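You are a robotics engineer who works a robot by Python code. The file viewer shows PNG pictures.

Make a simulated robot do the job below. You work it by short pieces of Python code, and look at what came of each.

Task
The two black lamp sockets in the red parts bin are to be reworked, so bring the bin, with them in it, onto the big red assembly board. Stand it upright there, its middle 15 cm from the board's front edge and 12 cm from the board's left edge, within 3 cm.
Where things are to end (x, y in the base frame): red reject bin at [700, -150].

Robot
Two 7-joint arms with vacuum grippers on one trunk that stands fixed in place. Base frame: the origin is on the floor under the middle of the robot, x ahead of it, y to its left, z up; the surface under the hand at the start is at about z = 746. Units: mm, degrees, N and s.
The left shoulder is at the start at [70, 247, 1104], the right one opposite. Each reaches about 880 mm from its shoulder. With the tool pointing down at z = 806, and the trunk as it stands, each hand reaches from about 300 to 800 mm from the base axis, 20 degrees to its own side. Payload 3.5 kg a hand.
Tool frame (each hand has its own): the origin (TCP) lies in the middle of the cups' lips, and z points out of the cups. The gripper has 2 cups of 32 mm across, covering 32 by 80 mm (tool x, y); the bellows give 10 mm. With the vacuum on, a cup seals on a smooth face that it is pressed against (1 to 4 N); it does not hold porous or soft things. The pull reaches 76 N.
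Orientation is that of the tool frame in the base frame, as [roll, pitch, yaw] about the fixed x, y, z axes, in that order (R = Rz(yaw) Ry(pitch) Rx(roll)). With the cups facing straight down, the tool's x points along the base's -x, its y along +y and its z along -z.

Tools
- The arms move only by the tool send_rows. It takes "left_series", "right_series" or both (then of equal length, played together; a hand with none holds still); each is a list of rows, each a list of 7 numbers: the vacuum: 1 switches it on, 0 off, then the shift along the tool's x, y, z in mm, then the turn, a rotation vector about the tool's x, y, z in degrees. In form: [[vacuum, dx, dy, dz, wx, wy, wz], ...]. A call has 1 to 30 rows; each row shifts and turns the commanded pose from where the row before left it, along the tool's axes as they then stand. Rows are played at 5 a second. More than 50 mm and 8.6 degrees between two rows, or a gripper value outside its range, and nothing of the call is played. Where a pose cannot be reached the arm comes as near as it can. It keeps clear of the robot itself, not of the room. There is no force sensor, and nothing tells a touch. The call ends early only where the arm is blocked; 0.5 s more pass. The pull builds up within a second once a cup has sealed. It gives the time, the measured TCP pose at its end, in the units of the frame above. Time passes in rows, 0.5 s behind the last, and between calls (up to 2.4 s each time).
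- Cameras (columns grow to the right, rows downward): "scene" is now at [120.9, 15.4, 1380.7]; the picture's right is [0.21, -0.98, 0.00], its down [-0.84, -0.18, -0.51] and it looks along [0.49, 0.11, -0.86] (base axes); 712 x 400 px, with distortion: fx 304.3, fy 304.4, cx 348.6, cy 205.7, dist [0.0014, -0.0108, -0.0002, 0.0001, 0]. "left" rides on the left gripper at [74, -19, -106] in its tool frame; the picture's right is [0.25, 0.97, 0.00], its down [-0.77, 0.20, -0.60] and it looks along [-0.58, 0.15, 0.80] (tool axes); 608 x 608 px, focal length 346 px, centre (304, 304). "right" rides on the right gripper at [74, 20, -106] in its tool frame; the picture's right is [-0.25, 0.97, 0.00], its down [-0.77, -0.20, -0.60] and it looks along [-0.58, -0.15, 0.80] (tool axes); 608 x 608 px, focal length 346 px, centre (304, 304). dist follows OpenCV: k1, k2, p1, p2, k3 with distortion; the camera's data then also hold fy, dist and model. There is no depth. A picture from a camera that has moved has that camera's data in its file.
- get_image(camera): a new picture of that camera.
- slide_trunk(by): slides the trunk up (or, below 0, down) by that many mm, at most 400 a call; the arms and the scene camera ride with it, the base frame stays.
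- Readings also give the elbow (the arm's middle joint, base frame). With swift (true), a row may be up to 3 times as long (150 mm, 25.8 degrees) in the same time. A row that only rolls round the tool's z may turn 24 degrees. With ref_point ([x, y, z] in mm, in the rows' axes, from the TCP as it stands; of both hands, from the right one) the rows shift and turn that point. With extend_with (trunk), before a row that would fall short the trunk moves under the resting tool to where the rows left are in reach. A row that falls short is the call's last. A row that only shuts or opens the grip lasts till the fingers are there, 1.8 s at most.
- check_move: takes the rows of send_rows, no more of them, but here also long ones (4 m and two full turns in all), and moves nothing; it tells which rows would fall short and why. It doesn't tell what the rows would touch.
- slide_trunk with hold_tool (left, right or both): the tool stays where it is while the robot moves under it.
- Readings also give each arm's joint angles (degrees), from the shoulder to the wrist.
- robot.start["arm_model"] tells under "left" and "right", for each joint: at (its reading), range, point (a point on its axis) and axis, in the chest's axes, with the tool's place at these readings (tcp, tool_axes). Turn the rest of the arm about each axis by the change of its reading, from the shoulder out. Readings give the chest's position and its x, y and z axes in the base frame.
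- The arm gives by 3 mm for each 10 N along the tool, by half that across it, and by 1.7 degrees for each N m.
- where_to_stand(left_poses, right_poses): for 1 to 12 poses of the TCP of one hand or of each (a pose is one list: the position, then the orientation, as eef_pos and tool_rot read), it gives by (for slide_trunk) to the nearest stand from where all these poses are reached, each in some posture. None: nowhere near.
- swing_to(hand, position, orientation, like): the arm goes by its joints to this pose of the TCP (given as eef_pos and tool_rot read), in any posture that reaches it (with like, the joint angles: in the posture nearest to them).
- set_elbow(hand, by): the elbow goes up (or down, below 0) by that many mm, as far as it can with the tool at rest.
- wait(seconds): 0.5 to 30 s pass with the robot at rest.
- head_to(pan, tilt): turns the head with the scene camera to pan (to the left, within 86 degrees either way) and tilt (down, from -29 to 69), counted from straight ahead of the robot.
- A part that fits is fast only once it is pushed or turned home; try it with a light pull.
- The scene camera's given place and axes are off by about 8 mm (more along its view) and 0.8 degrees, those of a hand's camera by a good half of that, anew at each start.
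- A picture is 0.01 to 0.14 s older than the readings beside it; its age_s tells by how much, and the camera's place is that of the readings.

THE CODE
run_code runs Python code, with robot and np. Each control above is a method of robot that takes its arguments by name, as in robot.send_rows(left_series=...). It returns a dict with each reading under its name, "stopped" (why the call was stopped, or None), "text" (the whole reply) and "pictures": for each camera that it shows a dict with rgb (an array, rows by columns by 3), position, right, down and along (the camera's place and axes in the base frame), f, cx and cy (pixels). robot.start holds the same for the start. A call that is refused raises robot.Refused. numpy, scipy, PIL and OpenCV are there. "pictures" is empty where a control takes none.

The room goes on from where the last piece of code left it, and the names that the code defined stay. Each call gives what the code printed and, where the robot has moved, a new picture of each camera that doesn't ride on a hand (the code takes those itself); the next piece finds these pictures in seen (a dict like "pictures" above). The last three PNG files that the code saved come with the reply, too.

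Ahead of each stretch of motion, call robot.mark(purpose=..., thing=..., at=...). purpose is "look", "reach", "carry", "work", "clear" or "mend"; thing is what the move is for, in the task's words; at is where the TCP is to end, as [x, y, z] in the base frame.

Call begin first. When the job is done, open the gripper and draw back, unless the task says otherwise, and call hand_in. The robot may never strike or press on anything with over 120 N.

Request:
begin()

```text
The code runs in /workdir/runs/start0.
time: 0.0
left_eef_pos: [626.7, 179.7, 977.2]
left_tool_rot: [-180.0, 0.0, 180.0]
left_joint angles: [135.9, -4.2, 6.1, 81.6, 2.1, -54.1, 5.6]
left_elbow: [340.3, 215.0, 1336.4]
right_eef_pos: [513.1, -262.6, 973.6]
right_tool_rot: [179.9, 0.1, -180.0]
right_joint angles: [147.5, -12.1, -17.9, 109.4, -25.3, -38.8, 7.3]
right_elbow: [283.8, -179.5, 1386.3]
trunk travel left (down, up): [-600.0, 240.0]
chest position: [-0.2, 1.0, 1102.9]
chest axes: [[1.0, -0.0002, -0.0002], [0.0002, 1.0, 0.0], [0.0002, 0.0, 1.0]]
head pan, tilt: [12.3, 59.6]
at 0 s; pictures: scene
```

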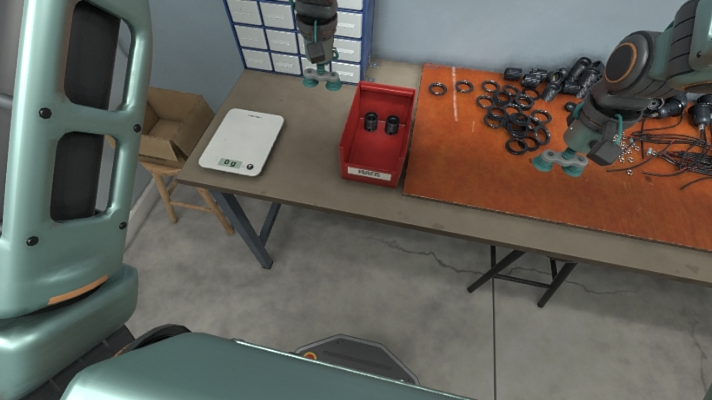

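```python
from PIL import Image
import cv2, json
print(robot.start.keys())
print(robot.start['arm_model'])
P={}
for c in ['scene','left','right']:
    r=robot.get_image(camera=c)
    p=r['pictures'][c]; P[c]=p
    print(c,{k:v for k,v in p.items() if k!='rgb'})
    im=Image.fromarray(p['rgb'])
    if c=='scene': im=im.resize((1780,1000),Image.LANCZOS)
    else: im=im.resize((1216,1216),Image.LANCZOS)
    im.save(c+'0.png')
```

```text
dict_keys(['stopped', 'text', 'time', 'left_eef_pos', 'left_tool_rot', 'left_joint angles', 'left_elbow', 'right_eef_pos', 'right_tool_rot', 'right_joint angles', 'right_elbow', 'trunk travel left (down, up)', 'chest position', 'chest axes', 'head pan, tilt', 'pictures', 'arm_model'])
{'left': {'at': [135.86, -4.21, 6.11, 81.6, 2.12, -54.1, 5.58], 'range': [[-66.0, 170.0], [-23.0, 147.0], [-147.0, 147.0], [2.0, 144.0], [-84.0, 84.0], [-115.0, 115.0], [-172.0, 172.0]], 'point': [[69.8, 174.2, 0.1], [69.8, 246.7, 0.1], [144.2, 238.8, 76.8], [339.9, 217.2, 234.1], [563.4, 185.8, 109.3], [626.1, 179.6, 63.7], [626.1, 179.6, 8.7]], 'axis': [[0.0, -1.0, 0.0], [-0.7177, 0.0, 0.6963], [-0.6944, 0.0734, -0.7158], [0.1272, 0.9916, -0.0217], [0.5835, -0.0571, 0.8101], [-0.0974, -0.9952, 0.0], [-0.0002, 0.0, 1.0]], 'slides': [False, False, False, False, False, False, False], 'tcp': [626.1, 179.6, -126.3], 'tool_axes': [[-1.0, 0.0002, -0.0002], [0.0002, 1.0, 0.0], [0.0002, 0.0, -1.0]]}, 'right': {'at': [147.55, -12.11, -17.87, 109.36, -25.31, -38.83, 7.27], 'range': [[-66.0, 170.0], [-23.0, 147.0], [-147.0, 147.0], [2.0, 144.0], [-84.0, 84.0], [-115.0, 115.0], [-172.0, 172.0]], 'point': [[69.8, -174.2, 0.1], [69.8, -246.7, 0.1], [126.0, -224.2, 88.5], [283.2, -181.1, 280.7], [465.1, -268.3, 119.9], [513.4, -262.1, 59.4], [513.5, -262.1, 4.4]], 'axis':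 [[0.0, -1.0, 0.0], [0.8439, 0.0, -0.5365], [0.5245, 0.2098, 0.8251], [0.1518, 0.9306, -0.3331], [-0.7726, -0.0985, -0.6272], [0.1264, -0.992, 0.0001], [0.0002, -0.0001, -1.0]], 'slides': [False, False, False, False, False, False, False], 'tcp': [513.5, -262.2, -130.6], 'tool_axes': [[-1.0, 0.0001, -0.0002], [0.0001, 1.0, -0.0001], [0.0002, -0.0001, -1.0]]}}
scene {'position': array([ 120.9,   15.4, 1380.7]), 'right': array([ 0.2126, -0.9771,  0.    ]), 'down': array([-0.843 , -0.1834, -0.5057]), 'along': array([ 0.4941,  0.1076, -0.8627]), 'f': 304.3, 'cx': 348.6, 'cy': 205.7, 'fy': 304.4, 'dist': array([ 0.0014, -0.0108, -0.0002,  0.0001,  0.    ]), 'model': 'radial', 'age_s': 0.039}
left {'position': array([ 551.8,  160.6, 1084.5]), 'right': array([-0.253 ,  0.9675,  0.0013]), 'down': array([0.7714, 0.201 , 0.6038]), 'along': array([ 0.5839,  0.1537, -0.7972]), 'f': 346.2, 'cx': 304.0, 'cy': 304.0, 'age_s': 0.037}
right {'position': array([ 438. , -242.2, 1079.3]), 'right': array([0.2523, 0.9676, 0.001 ]), 'down': array([ 0.7719, -0.2019,  0.6028]), 'along': array([ 0.5835, -0.1513, -0.7978]), 'f': 346.2, 'cx': 304.0, 'cy': 304.0, 'age_s': 0.016}
at 0 s; pictures: scene0.png, left0.png, right0.png
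```

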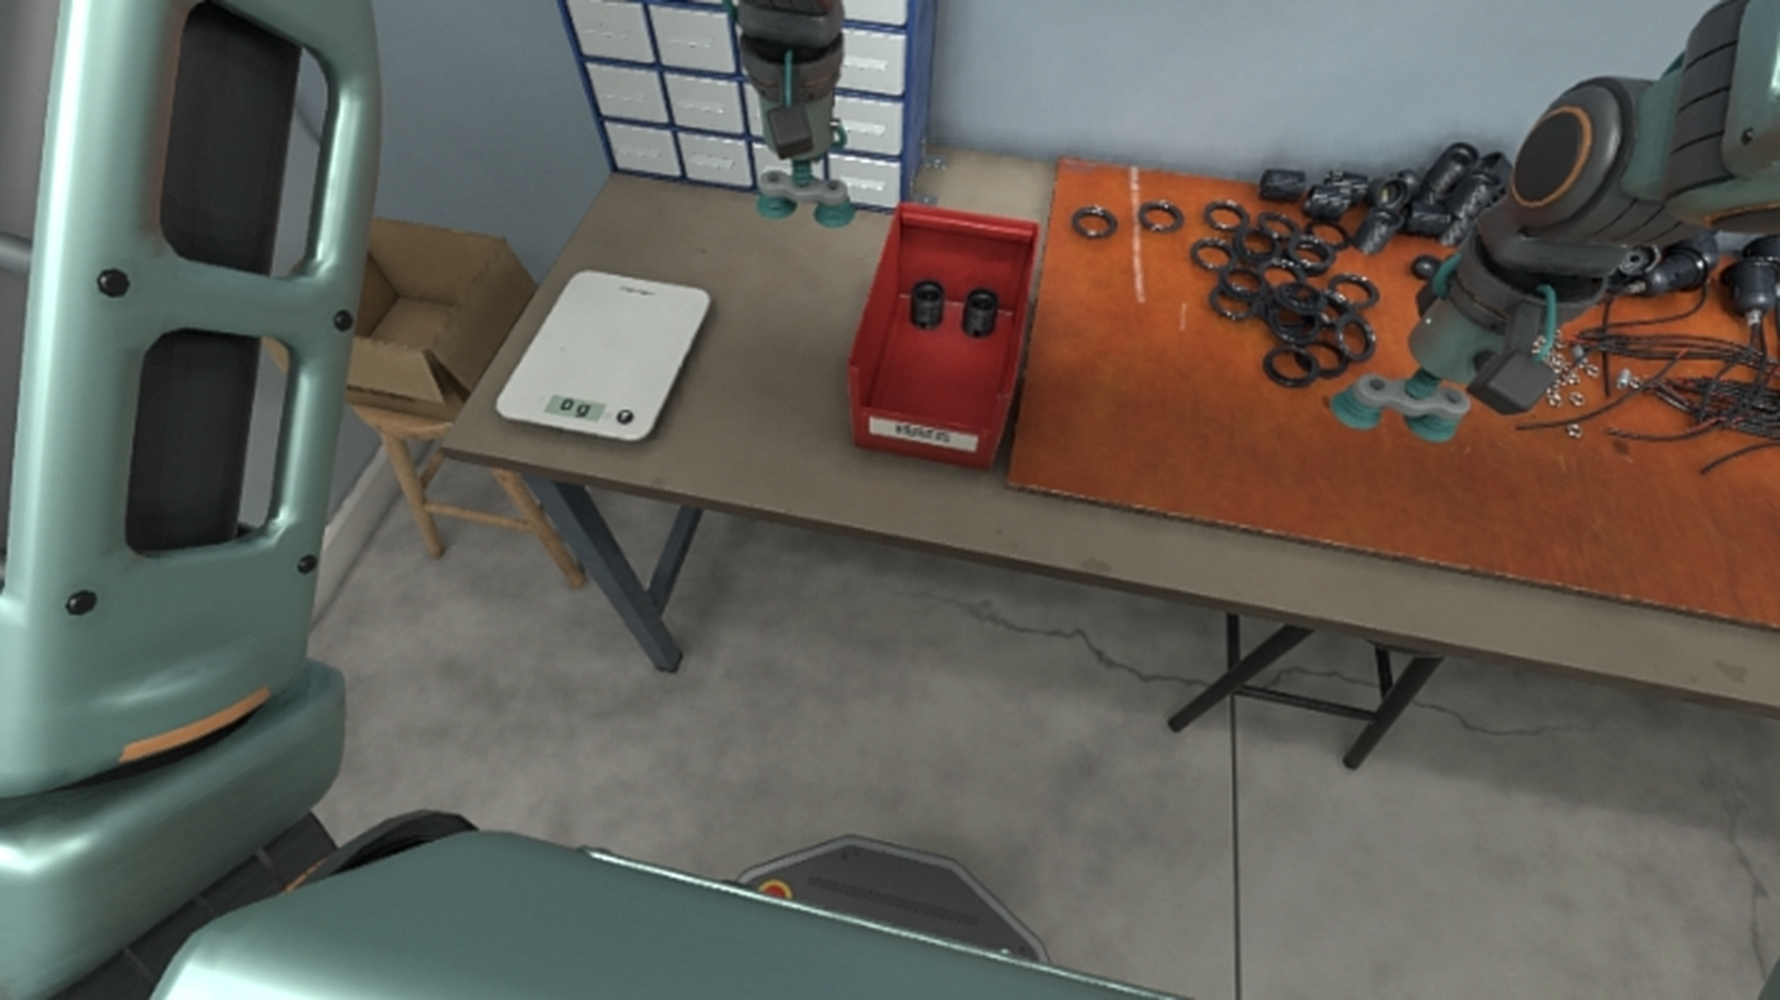

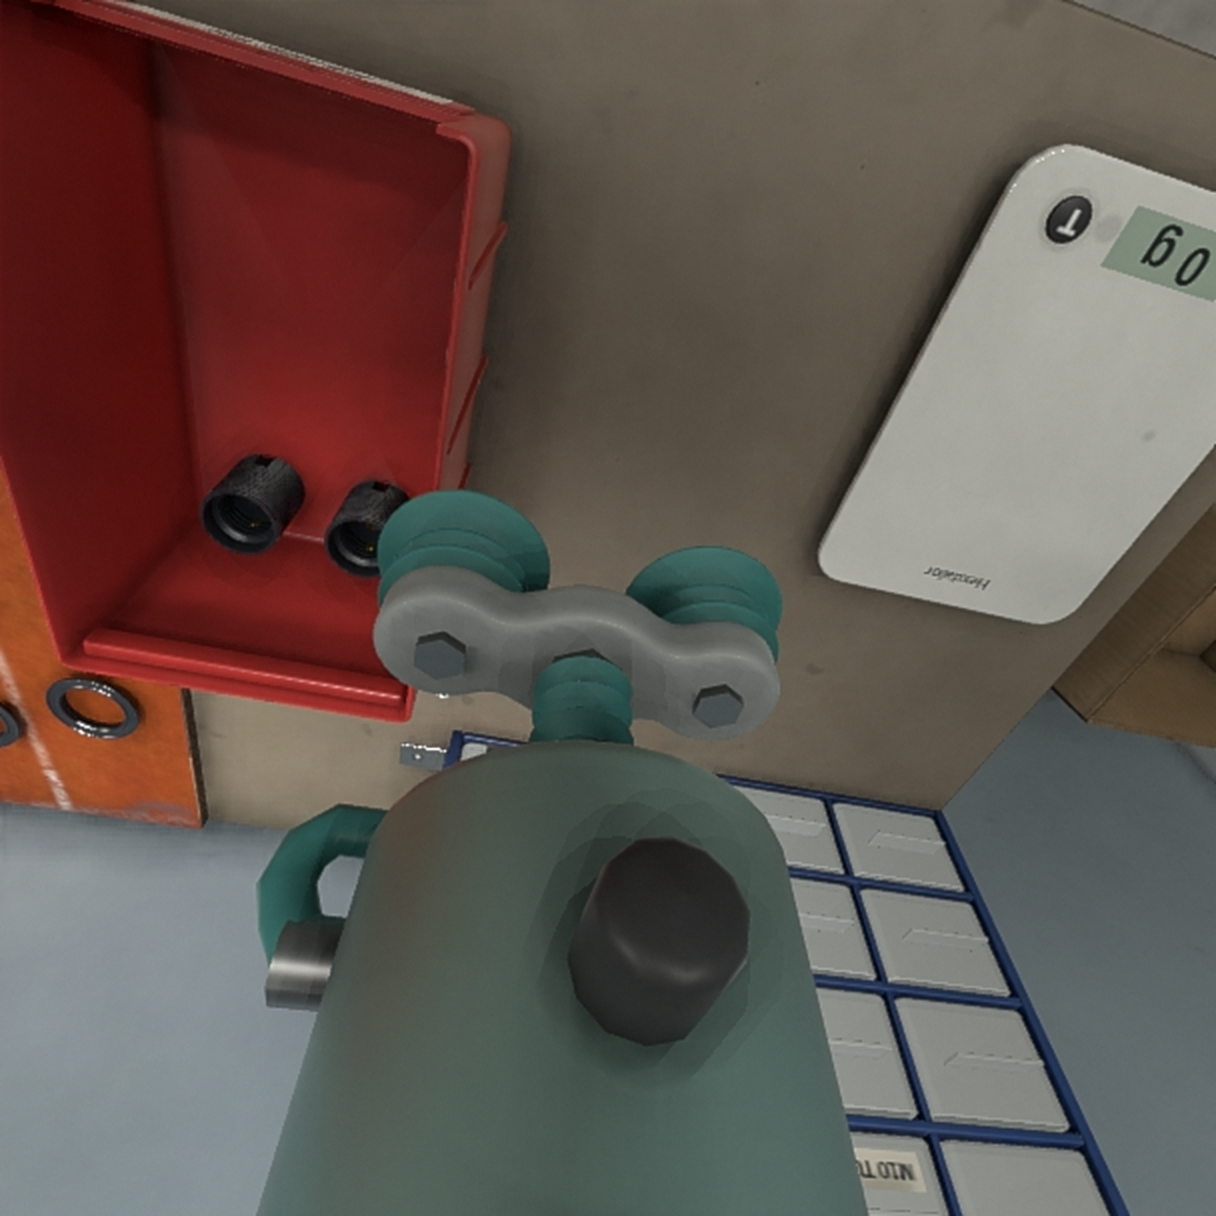

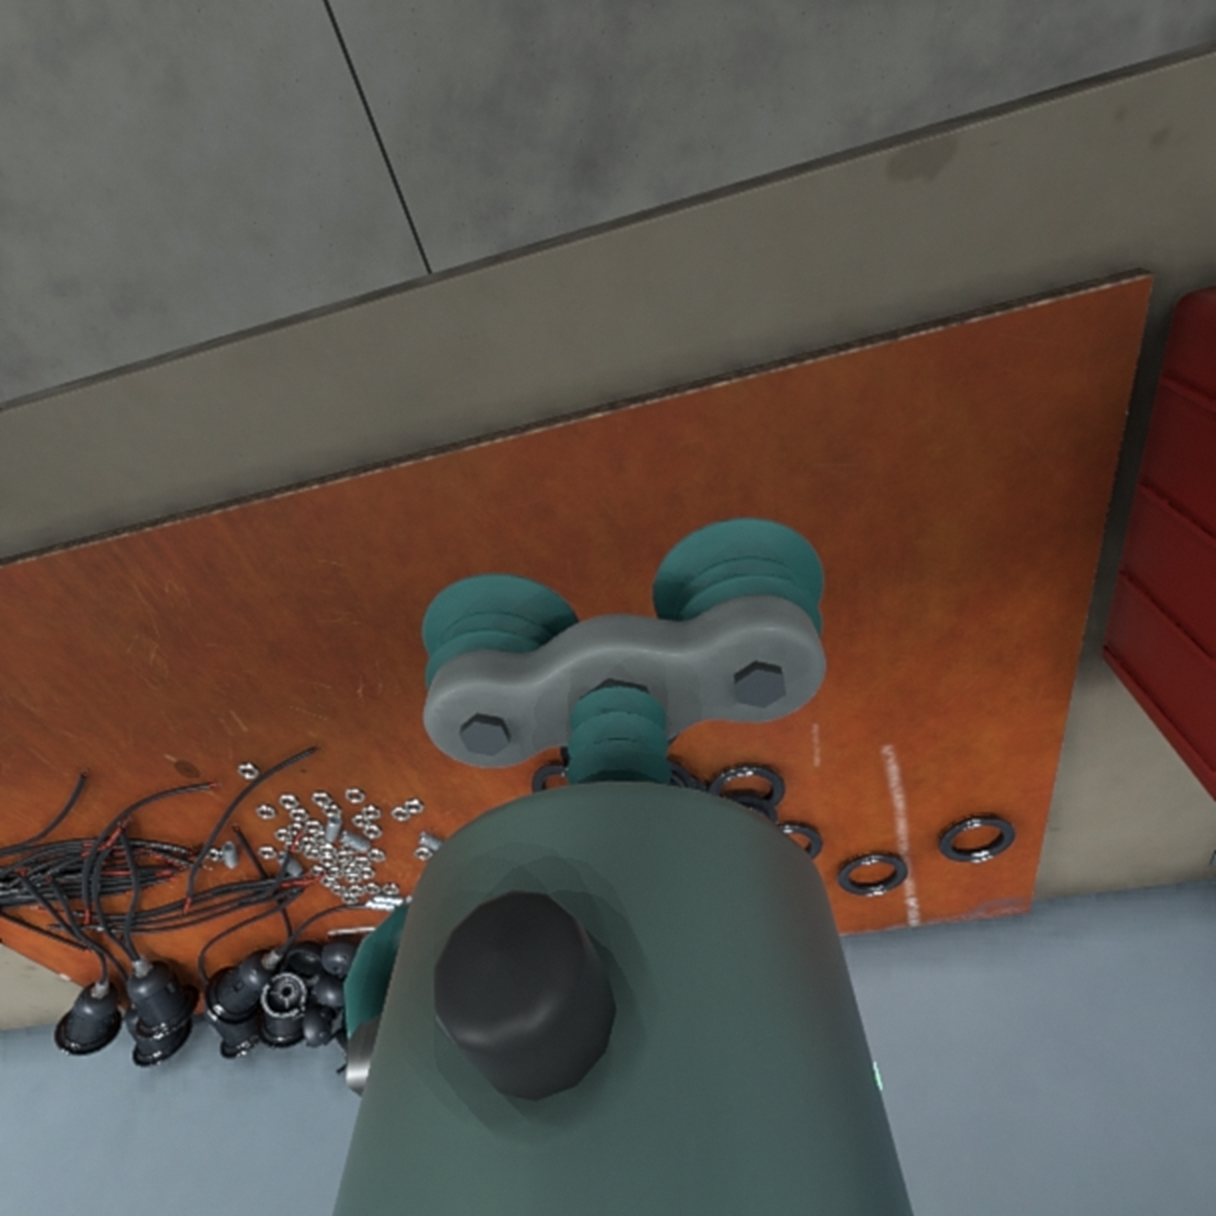

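```python
def ray(p,u,v):
    if 'dist' in p and p.get('dist') is not None:
        K=np.array([[p['f'],0,p['cx']],[0,p.get('fy',p['f']),p['cy']],[0,0,1]])
        x,y=cv2.undistortPoints(np.array([[[u,v]]],float),K,np.array(p['dist']))[0,0]
    else:
        x,y=(u-p['cx'])/p['f'],(v-p['cy'])/p['f']
    d=p['along']+x*p['right']+y*p['down']
    return np.array(p['position'],float),d/np.linalg.norm(d)
def onz(p,u,v,z):
    o,d=ray(p,u,v); return o+d*(z-o[2])/d[2]
def proj(p,X):
    X=np.array(X,float)-p['position']
    x,y=X@p['right']/(X@p['along']),X@p['down']/(X@p['along'])
    if 'dist' in p:
        k1,k2,p1,p2,k3=p['dist']; r2=x*x+y*y; s=1+k1*r2+k2*r2*r2
        x,y=x*s+2*p1*x*y+p2*(r2+2*x*x),y*s+p1*(r2+2*y*y)+2*p2*x*y
    return np.array([p['cx']+p['f']*x,p['cy']+p.get('fy',p['f'])*y])
def tri(*rs):
    A=np.zeros((3,3));b=np.zeros(3)
    for o,d in rs:
        M=np.eye(3)-np.outer(d,d);A+=M;b+=M@o
    X=np.linalg.solve(A,b)
    return X.round(1),[round(float(np.linalg.norm(np.cross(X-o,d))),1) for o,d in rs]
def crop(p,box,s,name,gamma=1.0,grid=10):
    im=Image.fromarray((255*(p['rgb']/255.)**gamma).astype(np.uint8)).crop(box)
    im=np.array(im.resize((im.width*s,im.height*s),Image.BICUBIC))
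    for u in range((box[0]//grid+1)*grid,box[2],grid):
        x=int((u-box[0]+.5)*s); cv2.line(im,(x,0),(x,8),(255,255,0),1); cv2.putText(im,str(u),(x-12,20),0,0.4,(255,255,0),1)
    for v in range((box[1]//grid+1)*grid,box[3],grid):
        y=int((v-box[1]+.5)*s); cv2.line(im,(0,y),(8,y),(255,255,0),1); cv2.putText(im,str(v),(10,y+4),0,0.4,(255,255,0),1)
    Image.fromarray(im).save(name)
crop(P['scene'],(325,65,445,205),9,'a.png',0.7)
crop(P['left'],(0,0,300,380),4,'b.png',0.7,20)
crop(P['right'],(488,110,608,480),4,'c.png',0.7,20)
```

```text
at 0 s; pictures: a.png, b.png, c.png
```

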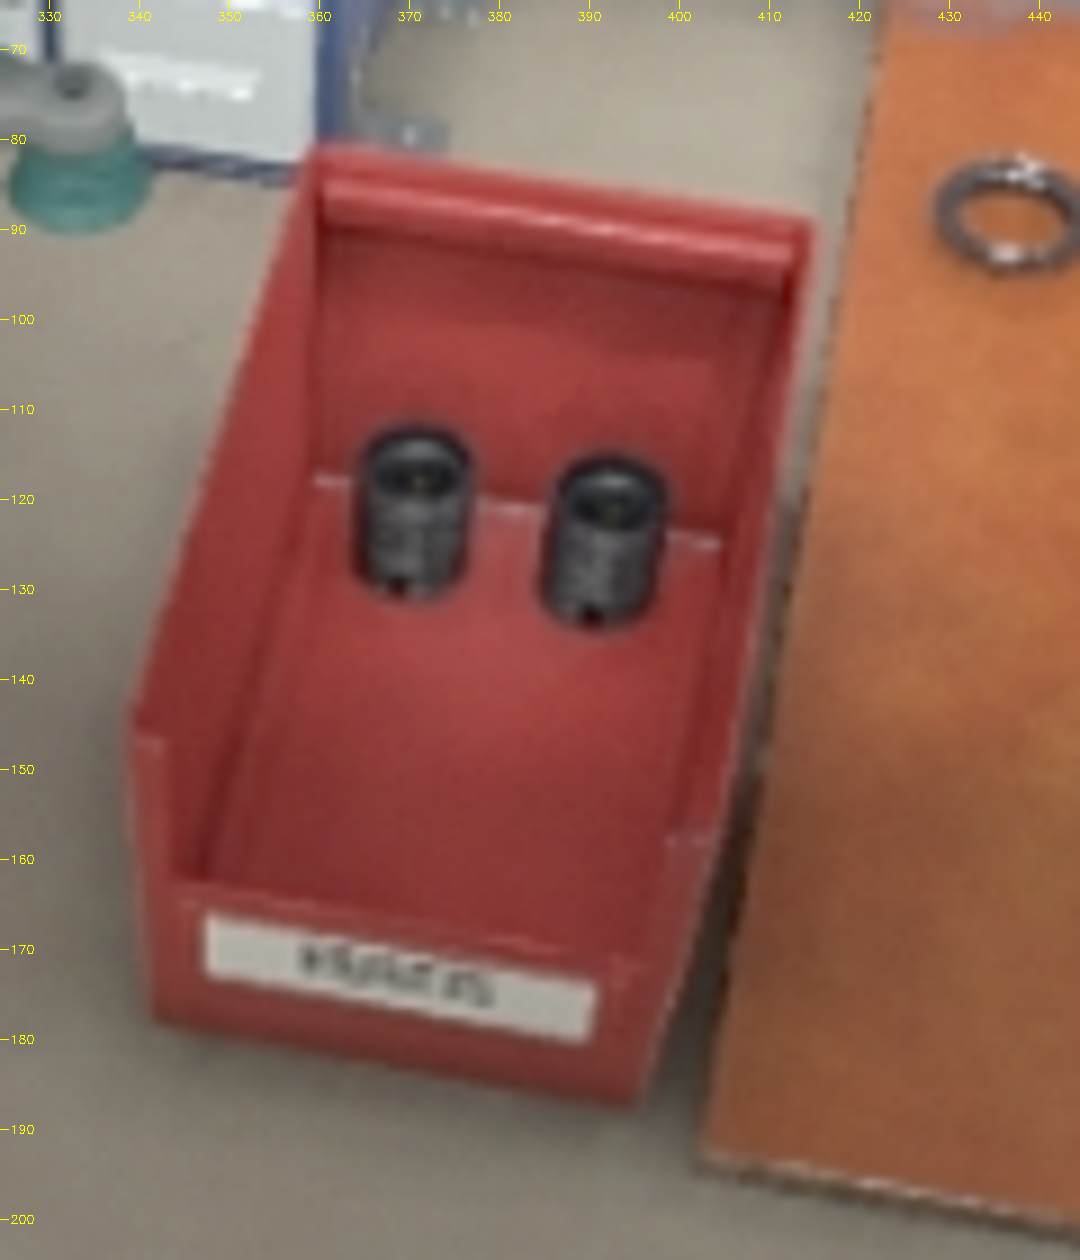

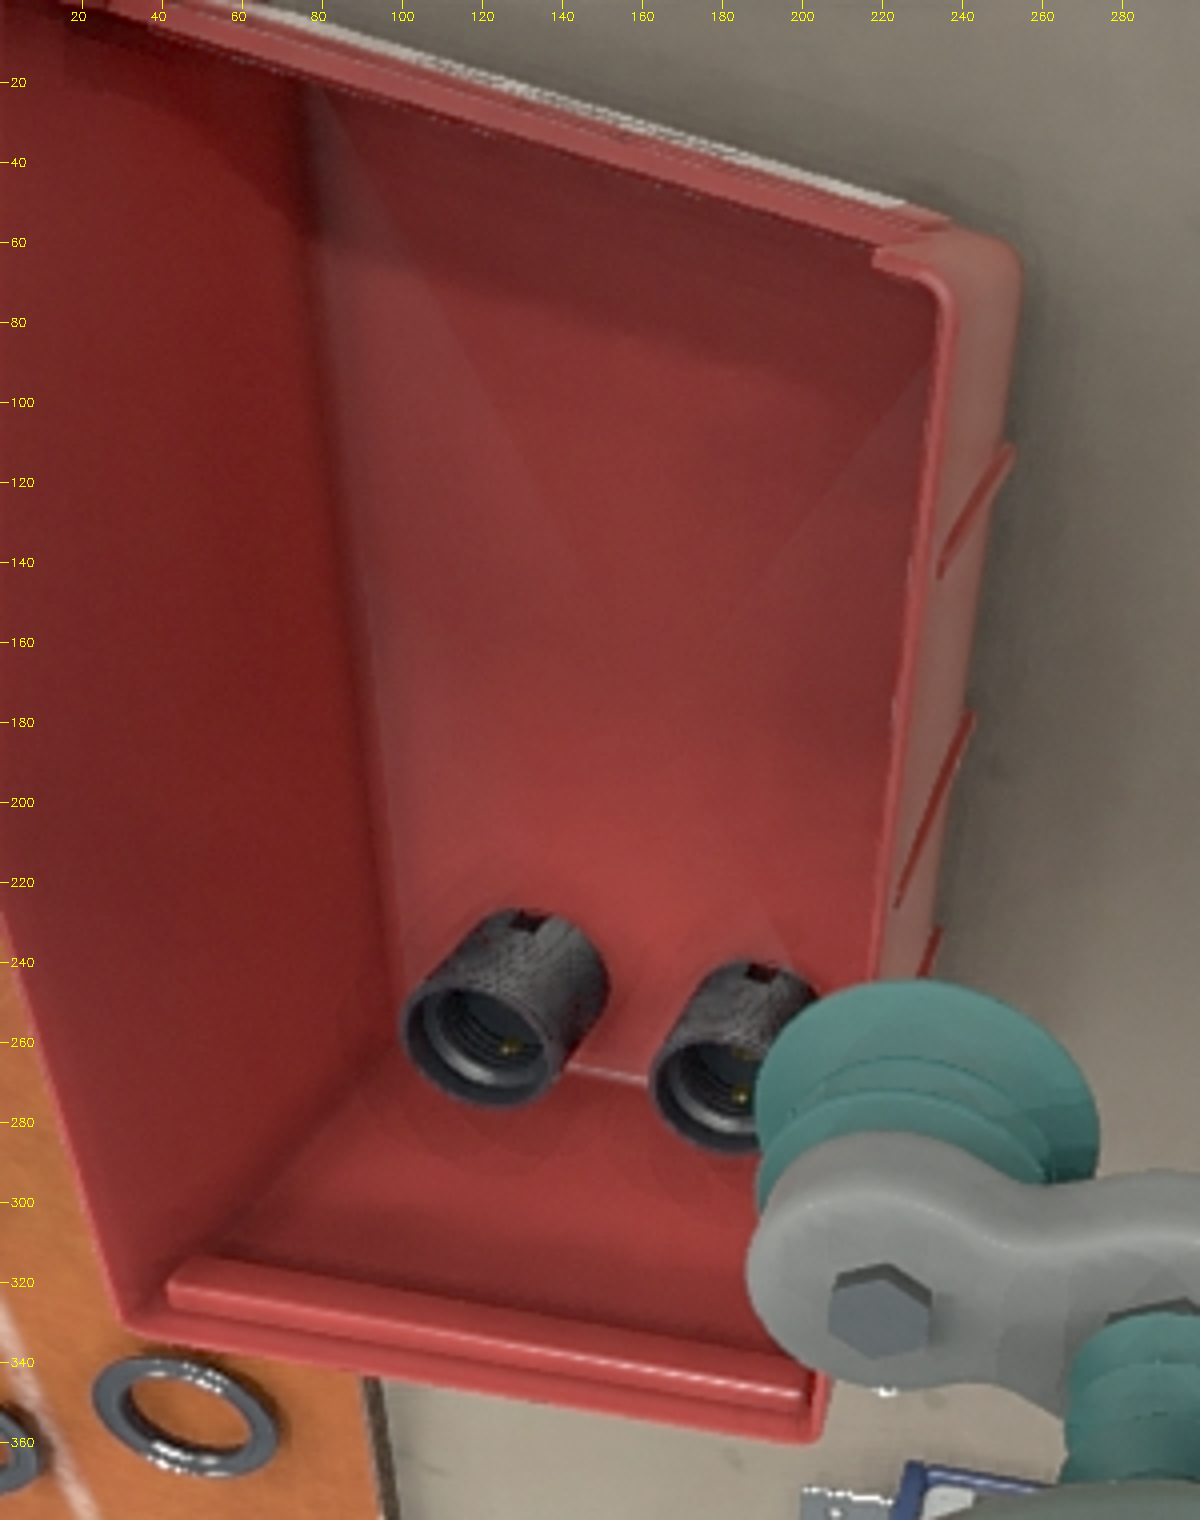

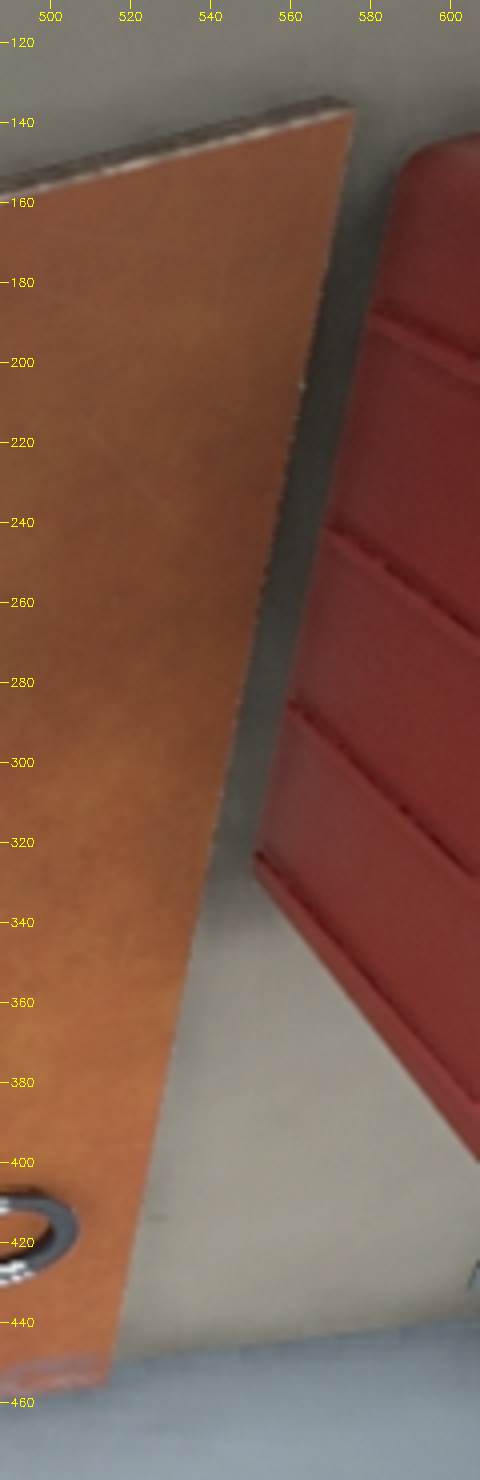

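```python
S,L,R=P['scene'],P['left'],P['right']
print('board FL',tri(ray(S,403,193),ray(R,575.5,137)))
print('board BL',tri(ray(S,423.5,62.5),ray(R,514,455.5),ray(L,101,413)))
print('ring1',tri(ray(S,437.3,88.3),ray(R,488.5,419),ray(L,46,353.5)))
print('bin back top R',tri(ray(S,414.5,88.7),ray(L,30,332)))
print('bin back top L',tri(ray(S,359,80.5),ray(L,204,360)))
print('bin front top L (inner tab)',tri(ray(S,342.7,147),ray(L,218,65)))
print('sock R top',tri(ray(S,392.5,119.7),ray(L,121,260)))
print('sock L top',tri(ray(S,370.7,116.3),ray(L,182,272)))
print('sock R notch',tri(ray(S,390.2,133),ray(L,131.5,229.5)))
print('sock L notch',tri(ray(S,368.7,129.7),ray(L,189.5,242.5)))
print('label L top',tri(ray(S,347.5,166),ray(L,224,50)))
print('scale T',tri(ray(S,250,166.5),ray(L,534,109.5)))
for n,(p,u,v,z) in dict(fl=(S,341.5,178,746),fr=(S,395,187.5,746),flL=(L,254,60,746),frR=(R,589,148,746),brR=(R,551,325,746),bFL=(S,403,193,755),bFLr=(R,575.5,137,755),bF2=(R,0,283,755),bF2s=(S,711,250,755),bBL=(R,514,455.5,755),floorBL=(S,359.5,118,749),floorBR=(S,404.5,125,749),floorBRl=(L,100,260,749),floorFRl=(L,76,22,749)).items():
    print(n,onz(p,u,v,z).round(1))
```

```text
board FL (array([558.6, -27.8, 742. ]), [6.3, 6.3])
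board BL (array([1082.1,  -31.7,  752.6]), [7.3, 6.3, 1.9])
ring1 (array([951.1, -84.4, 759.8]), [6.5, 4.4, 2.2])
bin back top R (array([794.2, -11.1, 864.8]), [3.9, 3.9])
bin back top L (array([791.7, 132.6, 866.1]), [2.8, 2.8])
bin front top L (inner tab) (array([571. , 122.5, 856.3]), [4.7, 4.7])
sock R top (array([764.9,  29.1, 777.8]), [3.9, 3.9])
sock L top (array([763.4,  89.7, 779. ]), [3.9, 3.9])
sock R notch (array([746.4,  28.3, 745.4]), [4.5, 4.5])
sock L notch (array([746. ,  88.9, 745.6]), [5.2, 5.2])
label L top (array([568.3, 112.4, 792.2]), [3.3, 3.3])
scale T (array([546.6, 370. , 742.6]), [3.1, 3.1])
fl [560.7 129.7 746. ]
fr [560.8  -7.8 746. ]
flL [573.  125.3 746. ]
frR [576.3 -12.6 746. ]
brR [793.1 -11.3 746. ]
bFL [542.6 -28.8 755. ]
bFLr [559.9 -32.  755. ]
bF2 [ 560.4 -626.1  755. ]
bF2s [ 539.3 -724.7  755. ]
bBL [1091.2  -31.1  755. ]
floorBL [776.8 125.9 749. ]
floorBR [776.8  -4.8 749. ]
floorBRl [795.3  -8.9 749. ]
floorFRl [583.6  -7.7 749. ]
at 0 s; pictures: none, as the robot has not moved
```

```python
def pose(x,y,z,yaw=0): return [x,y,z,180,0,180+yaw]
for hand in ['left','right']:
  for gx,gy in [(700,60),(700,45),(690,60),(690,45),(684,50),(675,50),(665,50),(650,50)]:
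    ps=[pose(gx,gy,745),pose(gx,gy,785),pose(gx+16,gy-210,785),pose(gx+16,gy-210,752)]
    try:
        r=robot.where_to_stand(**{hand+'_poses':ps}); print(hand,gx,gy,r['text'])
    except Exception as e: print(hand,gx,gy,'ERR',e)
```

```text
left 700 60 by: None
left 700 45 by: None
left 690 60 by: None
left 690 45 by: None
left 684 50 by: None
left 675 50 by: None
left 665 50 by: None
left 650 50 by: None
right 700 60 by: None
right 700 45 by: None
right 690 60 by: None
right 690 45 by: None
right 684 50 by: None
right 675 50 by: None
right 665 50 by: None
right 650 50 by: None
at 0 s; pictures: scene
```

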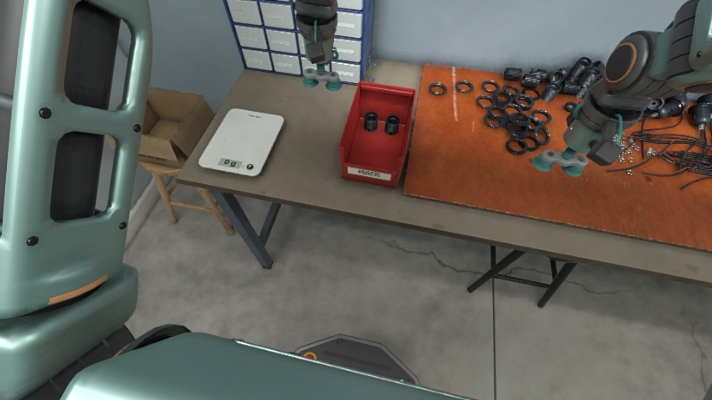

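```python
for hand in ['left','right']:
  for x,y in [(700,60),(700,20),(700,0),(700,-30),(700,-60),(700,-100),(716,-150),(680,40),(660,40),(640,40),(620,40),(600,40),(660,0),(640,-60),(640,-130),(620,-130),(600,-130)]:
    try:
        r=robot.where_to_stand(**{hand+'_poses':[pose(x,y,750)]}); print(hand,x,y,r['text'])
    except Exception as e: print(hand,x,y,'ERR',e)
```

```text
left 700 60 by: -200.0
left 700 20 by: None
left 700 0 by: None
left 700 -30 by: None
left 700 -60 by: None
left 700 -100 by: None
left 716 -150 by: None
left 680 40 by: -100.0
left 660 40 by: -100.0
left 640 40 by: -100.0
left 620 40 by: -100.0
left 600 40 by: -100.0
left 660 0 by: -100.0
left 640 -60 by: None
left 640 -130 by: None
left 620 -130 by: None
left 600 -130 by: None
right 700 60 by: None
right 700 20 by: None
right 700 0 by: None
right 700 -30 by: None
right 700 -60 by: -200.0
right 700 -100 by: -100.0
right 716 -150 by: -100.0
right 680 40 by: None
right 660 40 by: None
right 640 40 by: -100.0
right 620 40 by: -100.0
right 600 40 by: -100.0
right 660 0 by: -100.0
right 640 -60 by: -100.0
right 640 -130 by: -100.0
right 620 -130 by: -100.0
right 600 -130 by: -100.0
at 0 s; pictures: scene
```

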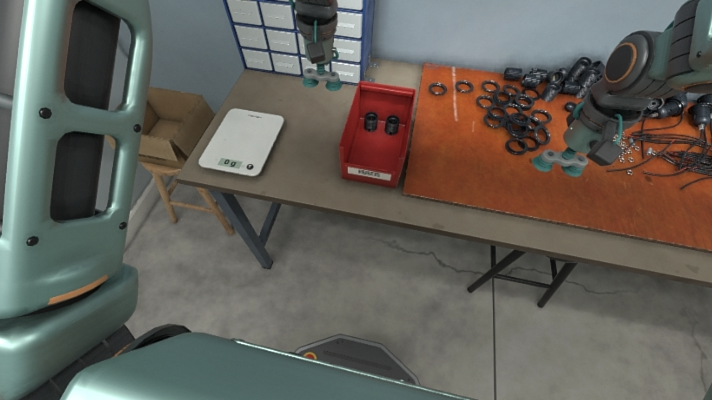

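```python
from scipy.spatial.transform import Rotation as Rot
from scipy.optimize import least_squares
AM=robot.start['arm_model']
def fk(hand,q,full=False):
    m=AM[hand]; Rm=np.eye(3); t=np.zeros(3); pts=[]
    for i in range(7):
        p=np.array(m['point'][i]); a=np.array(m['axis'][i]); a=a/np.linalg.norm(a)
        pts.append(Rm@p+t)
        Ri=Rot.from_rotvec(a*np.radians(q[i]-m['at'][i])).as_matrix()
        t=Rm@(p-Ri@p)+t; Rm=Rm@Ri
    T=Rm@np.array(m['tcp'])+t; A=Rm@np.array(m['tool_axes']).T
    return (T,A,pts) if full else (T,A)
def Rof(rpy): return Rot.from_euler('xyz',rpy,degrees=True).as_matrix()
def ik(hand,pos,Rt,cz,q0=None,marg=0):
    m=AM[hand]; rg=np.array(m['range']); 
    q0=np.array(m['at'] if q0 is None else q0,float); q0=np.clip(q0,rg[:,0]+marg+.01,rg[:,1]-marg-.01)
    tgt=np.array(pos)-np.array([0,0,cz])
    def f(q):
        T,A=fk(hand,q)
        return np.r_[T-tgt,300*Rot.from_matrix(A@Rt.T).as_rotvec(),0.003*(q-q0)]
    s=least_squares(f,q0,bounds=(rg[:,0]+marg,rg[:,1]-marg))
    return s.x.round(1),np.linalg.norm(s.fun[:3]).round(1),np.degrees(np.linalg.norm(s.fun[3:6])/300).round(2)
D=Rof([180,0,180])
for cz in [1103,1050,1003,950,903]:
    for x,y in [(700,50),(680,45),(660,45),(640,45)]:
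        print(cz,x,y,ik('right',[x,y,748],D,cz))
```

```text
1103 700 50 (array([ 78.6, -23. ,  -8.1,   6.2, -12.8, -70.9,  36.3]), np.float64(18.2), np.float64(2.14))
1103 680 45 (array([ 91.8, -23. ,  12.9,  32.2,  18.5, -56.3,   7.4]), np.float64(15.3), np.float64(2.71))
1103 660 45 (array([ 93.5, -23. ,  21.4,  36.4,  31.4, -51.4,  -1.7]), np.float64(9.2), np.float64(1.6))
1103 640 45 (array([ 94. , -23. ,  27.1,  38.6,  39.4, -47.9,  -6.7]), np.float64(2.4), np.float64(0.42))
1050 700 50 (array([ 83.3, -23. ,  -6.1,   6.2, -16.5, -75.8,  39.7]), np.float64(11.3), np.float64(1.36))
1050 680 45 (array([ 98.7, -23. ,  16. ,  36.3,  21.5, -58.7,   6.2]), np.float64(11.2), np.float64(2.05))
1050 660 45 (array([100.1, -23. ,  23. ,  39.8,  32.6, -54.7,  -1.3]), np.float64(5.2), np.float64(0.93))
1050 640 45 (array([103.7, -23. ,  22.8,  47.5,  28.3, -52.2,   4.5]), np.float64(0.0), np.float64(0.0))
1003 700 50 (array([ 88. , -23. ,  -3.7,   7.1, -18.8, -79.7,  41.7]), np.float64(7.4), np.float64(0.89))
1003 680 45 (array([104.3, -23. ,  16.2,  38.7,  19.5, -62.2,   8.5]), np.float64(8.6), np.float64(1.63))
1003 660 45 (array([105.9, -23. ,  23. ,  42.4,  31.3, -58.5,   0.6]), np.float64(2.9), np.float64(0.55))
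1003 640 45 (array([111.1, -23. ,  20.2,  52.5,  19.6, -55.6,  12. ]), np.float64(0.0), np.float64(0.0))
950 700 50 (array([ 93.7, -23. ,  -0.4,   9.1, -19.1, -83.4,  41.9]), np.float64(5.1), np.float64(0.62))
950 680 45 (array([109.9, -23. ,  13.7,  40. ,  11. , -67.3,  15.8]), np.float64(6.3), np.float64(1.3))
950 660 45 (array([112.2, -23. ,  21.5,  44.7,  26.3, -63.5,   5.1]), np.float64(1.6), np.float64(0.31))
950 640 45 (array([117.7, -23. ,  18.1,  54.9,  11.8, -60. ,  18.1]), np.float64(0.0), np.float64(0.0))
903 700 50 (array([ 98.9, -23. ,   2.7,  10.9, -16.8, -86.5,  39.9]), np.float64(4.9), np.float64(0.6))
903 680 45 (array([108.7, -23. ,   1.3,  29.4, -26.4, -76.5,  48.1]), np.float64(0.0), np.float64(0.0))
903 660 45 (array([117.4, -23. ,  18.6,  45.7,  17.4, -68.5,  12.3]), np.float64(1.0), np.float64(0.2))
903 640 45 (array([122.5, -23. ,  15.8,  55.1,   3.7, -64.6,  24.3]), np.float64(0.0), np.float64(0.0))
at 0 s; pictures: none, as the robot has not moved
```

```python
def Rtool(yaw=0,lean=0,az=0):
    # lean: tool tip points outward along azimuth az (deg from +x)
    ax=np.array([np.sin(np.radians(az)),-np.cos(np.radians(az)),0])
    return Rot.from_rotvec(ax*np.radians(lean)).as_matrix()@Rot.from_euler('z',yaw,degrees=True).as_matrix()@D
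def P6(pos,Rm): return [float(v) for v in pos]+[float(v) for v in Rot.from_matrix(Rm).as_euler('xyz',degrees=True)]
print(Rtool(0,5,0)[:,2])
for x,y in [(640,45),(650,45),(660,45),(670,45),(680,45),(690,45),(700,45),(650,35),(660,35),(670,35),(680,35)]:
    out=[]
    for lean in [0,2,4,6,8,10]:
        r=robot.where_to_stand(right_poses=[P6([x,y,746],Rtool(0,lean,30))]); out.append(r['text'][4:])
    print(x,y,out)
for px in [(580,188),(569,241),(560,286),(552,324)]: print(onz(R,*px,746).round(1))
```

```text
[ 8.71557427e-02  1.22464680e-16 -9.96194698e-01]
640 45 ['-100.0', '-100.0', '-100.0', '-100.0', '-100.0', '-100.0']
650 45 ['-100.0', '-100.0', '-100.0', '-100.0', '-100.0', '-100.0']
660 45 ['None', '-100.0', '-100.0', '-100.0', '-100.0', '-100.0']
670 45 ['None', 'None', '-100.0', '-100.0', '-100.0', '-100.0']
680 45 ['None', 'None', 'None', '-200.0', '-100.0', '-100.0']
690 45 ['None', 'None', 'None', 'None', 'None', '-100.0']
700 45 ['None', 'None', 'None', 'None', 'None', 'None']
650 35 ['-100.0', '-100.0', '-100.0', '-100.0', '-100.0', '-100.0']
660 35 ['-100.0', '-100.0', '-100.0', '-100.0', '-100.0', '-100.0']
670 35 ['None', 'None', '-100.0', '-100.0', '-100.0', '-100.0']
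680 35 ['None', 'None', 'None', '-100.0', '-100.0', '-100.0']
[613.5 -12.7 746. ]
[671.8 -12.1 746. ]
[731.7 -11.  746. ]
[791.7 -10.4 746. ]
at 0 s; pictures: scene
```

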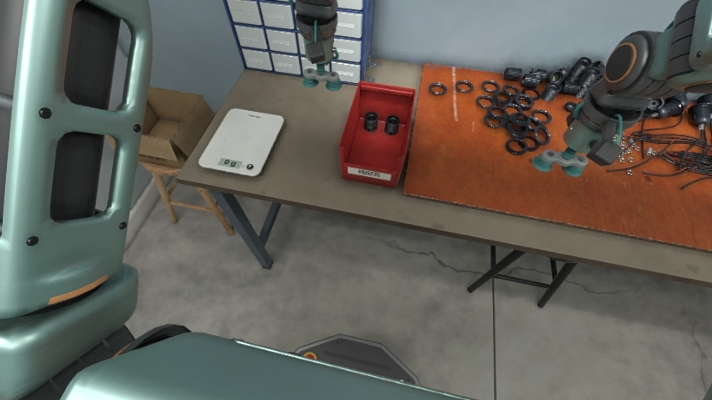

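```python
crop(S,(520,20,712,190),6,'a.png',0.7)
crop(S,(280,0,360,100),10,'b.png',0.7)
for n,tcp in [('l',np.array([626.7,179.7,977.2])),('r',np.array([513.1,-262.6,973.6]))]:
    for dy in (24,-24): print(n,dy,proj(S,tcp+[0,dy,0]).round(1))
    for dz in (50,106,135,190): print(n,'axis',dz,proj(S,tcp+[0,0,dz]).round(1))
print(proj(S,L['position']),proj(S,R['position']))
```

```text
l 24 [311.   79.2]
l -24 [333.9  82.5]
l axis 50 [320.4  58. ]
l axis 106 [317.9  28.1]
l axis 135 [316.3  10.3]
l axis 190 [313.  -28.5]
r 24 [543.3 159.8]
r -24 [572.8 164.6]
r axis 50 [576.9 142. ]
r axis 106 [602.3 114.6]
r axis 135 [617.6  98. ]
r axis 190 [651.7  60.6]
[317.0145288   54.73165105] [597.23804256 152.932512  ]
at 0 s; pictures: a.png, b.png
```

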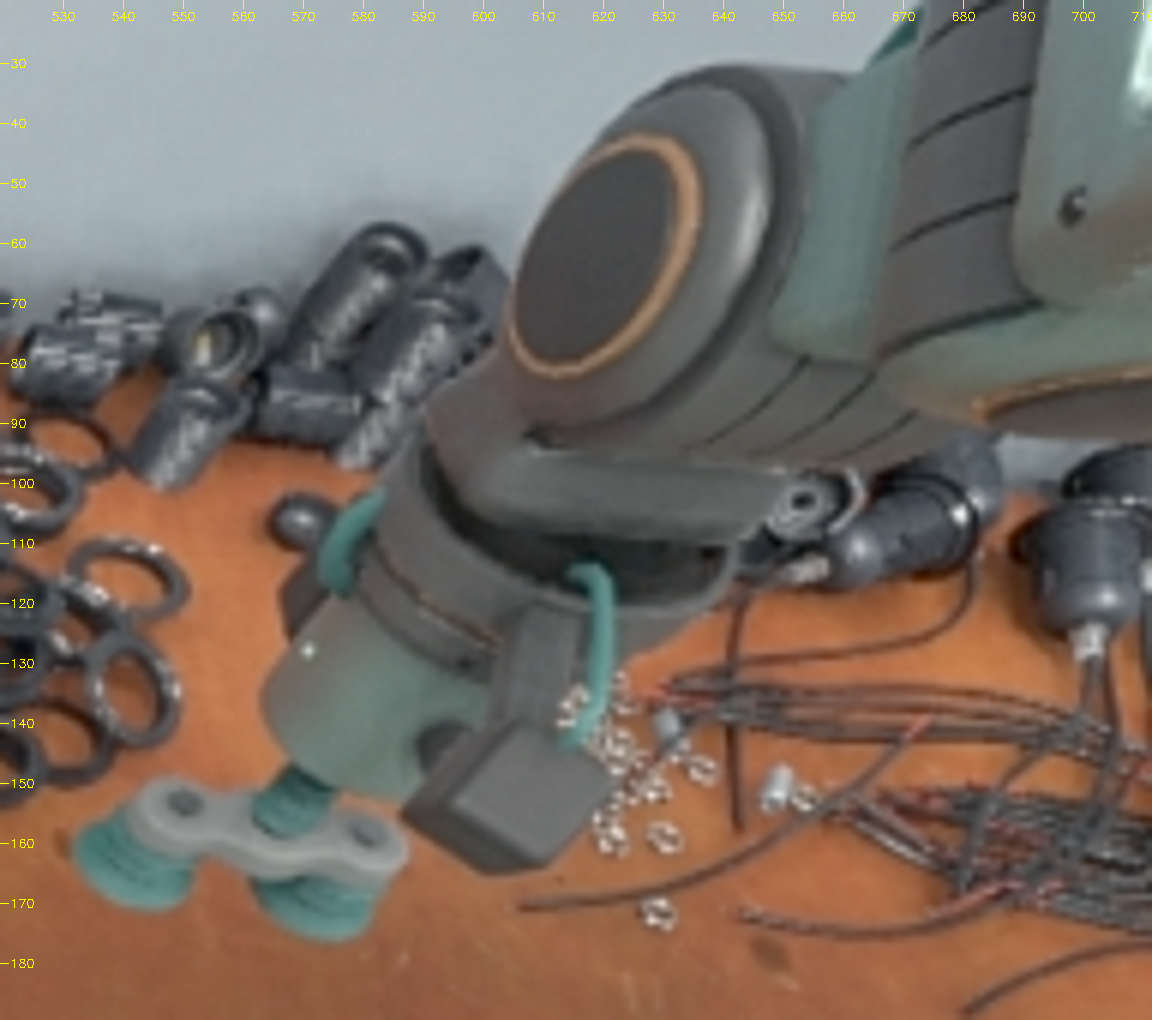

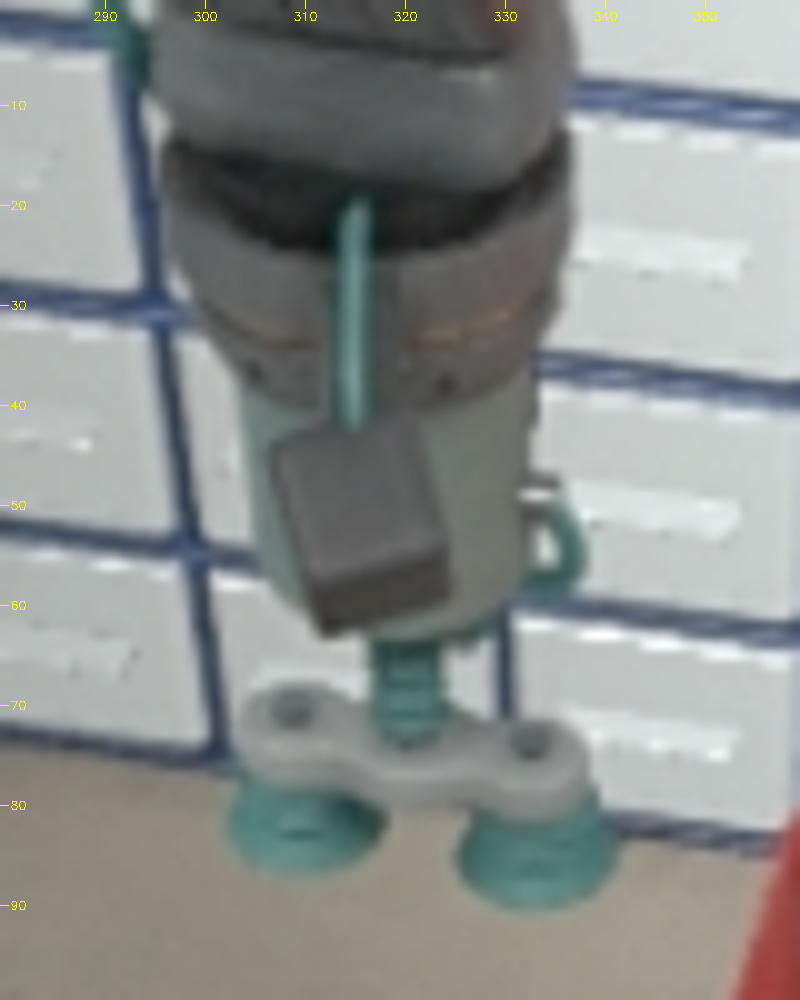

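```python
crop(R,(500,110,608,180),10,'a.png',0.7)
crop(L,(60,330,130,430),10,'b.png',0.7)
crop(R,(0,230,100,300),10,'c.png',0.7)
```

```text
at 0 s; pictures: a.png, b.png, c.png
```

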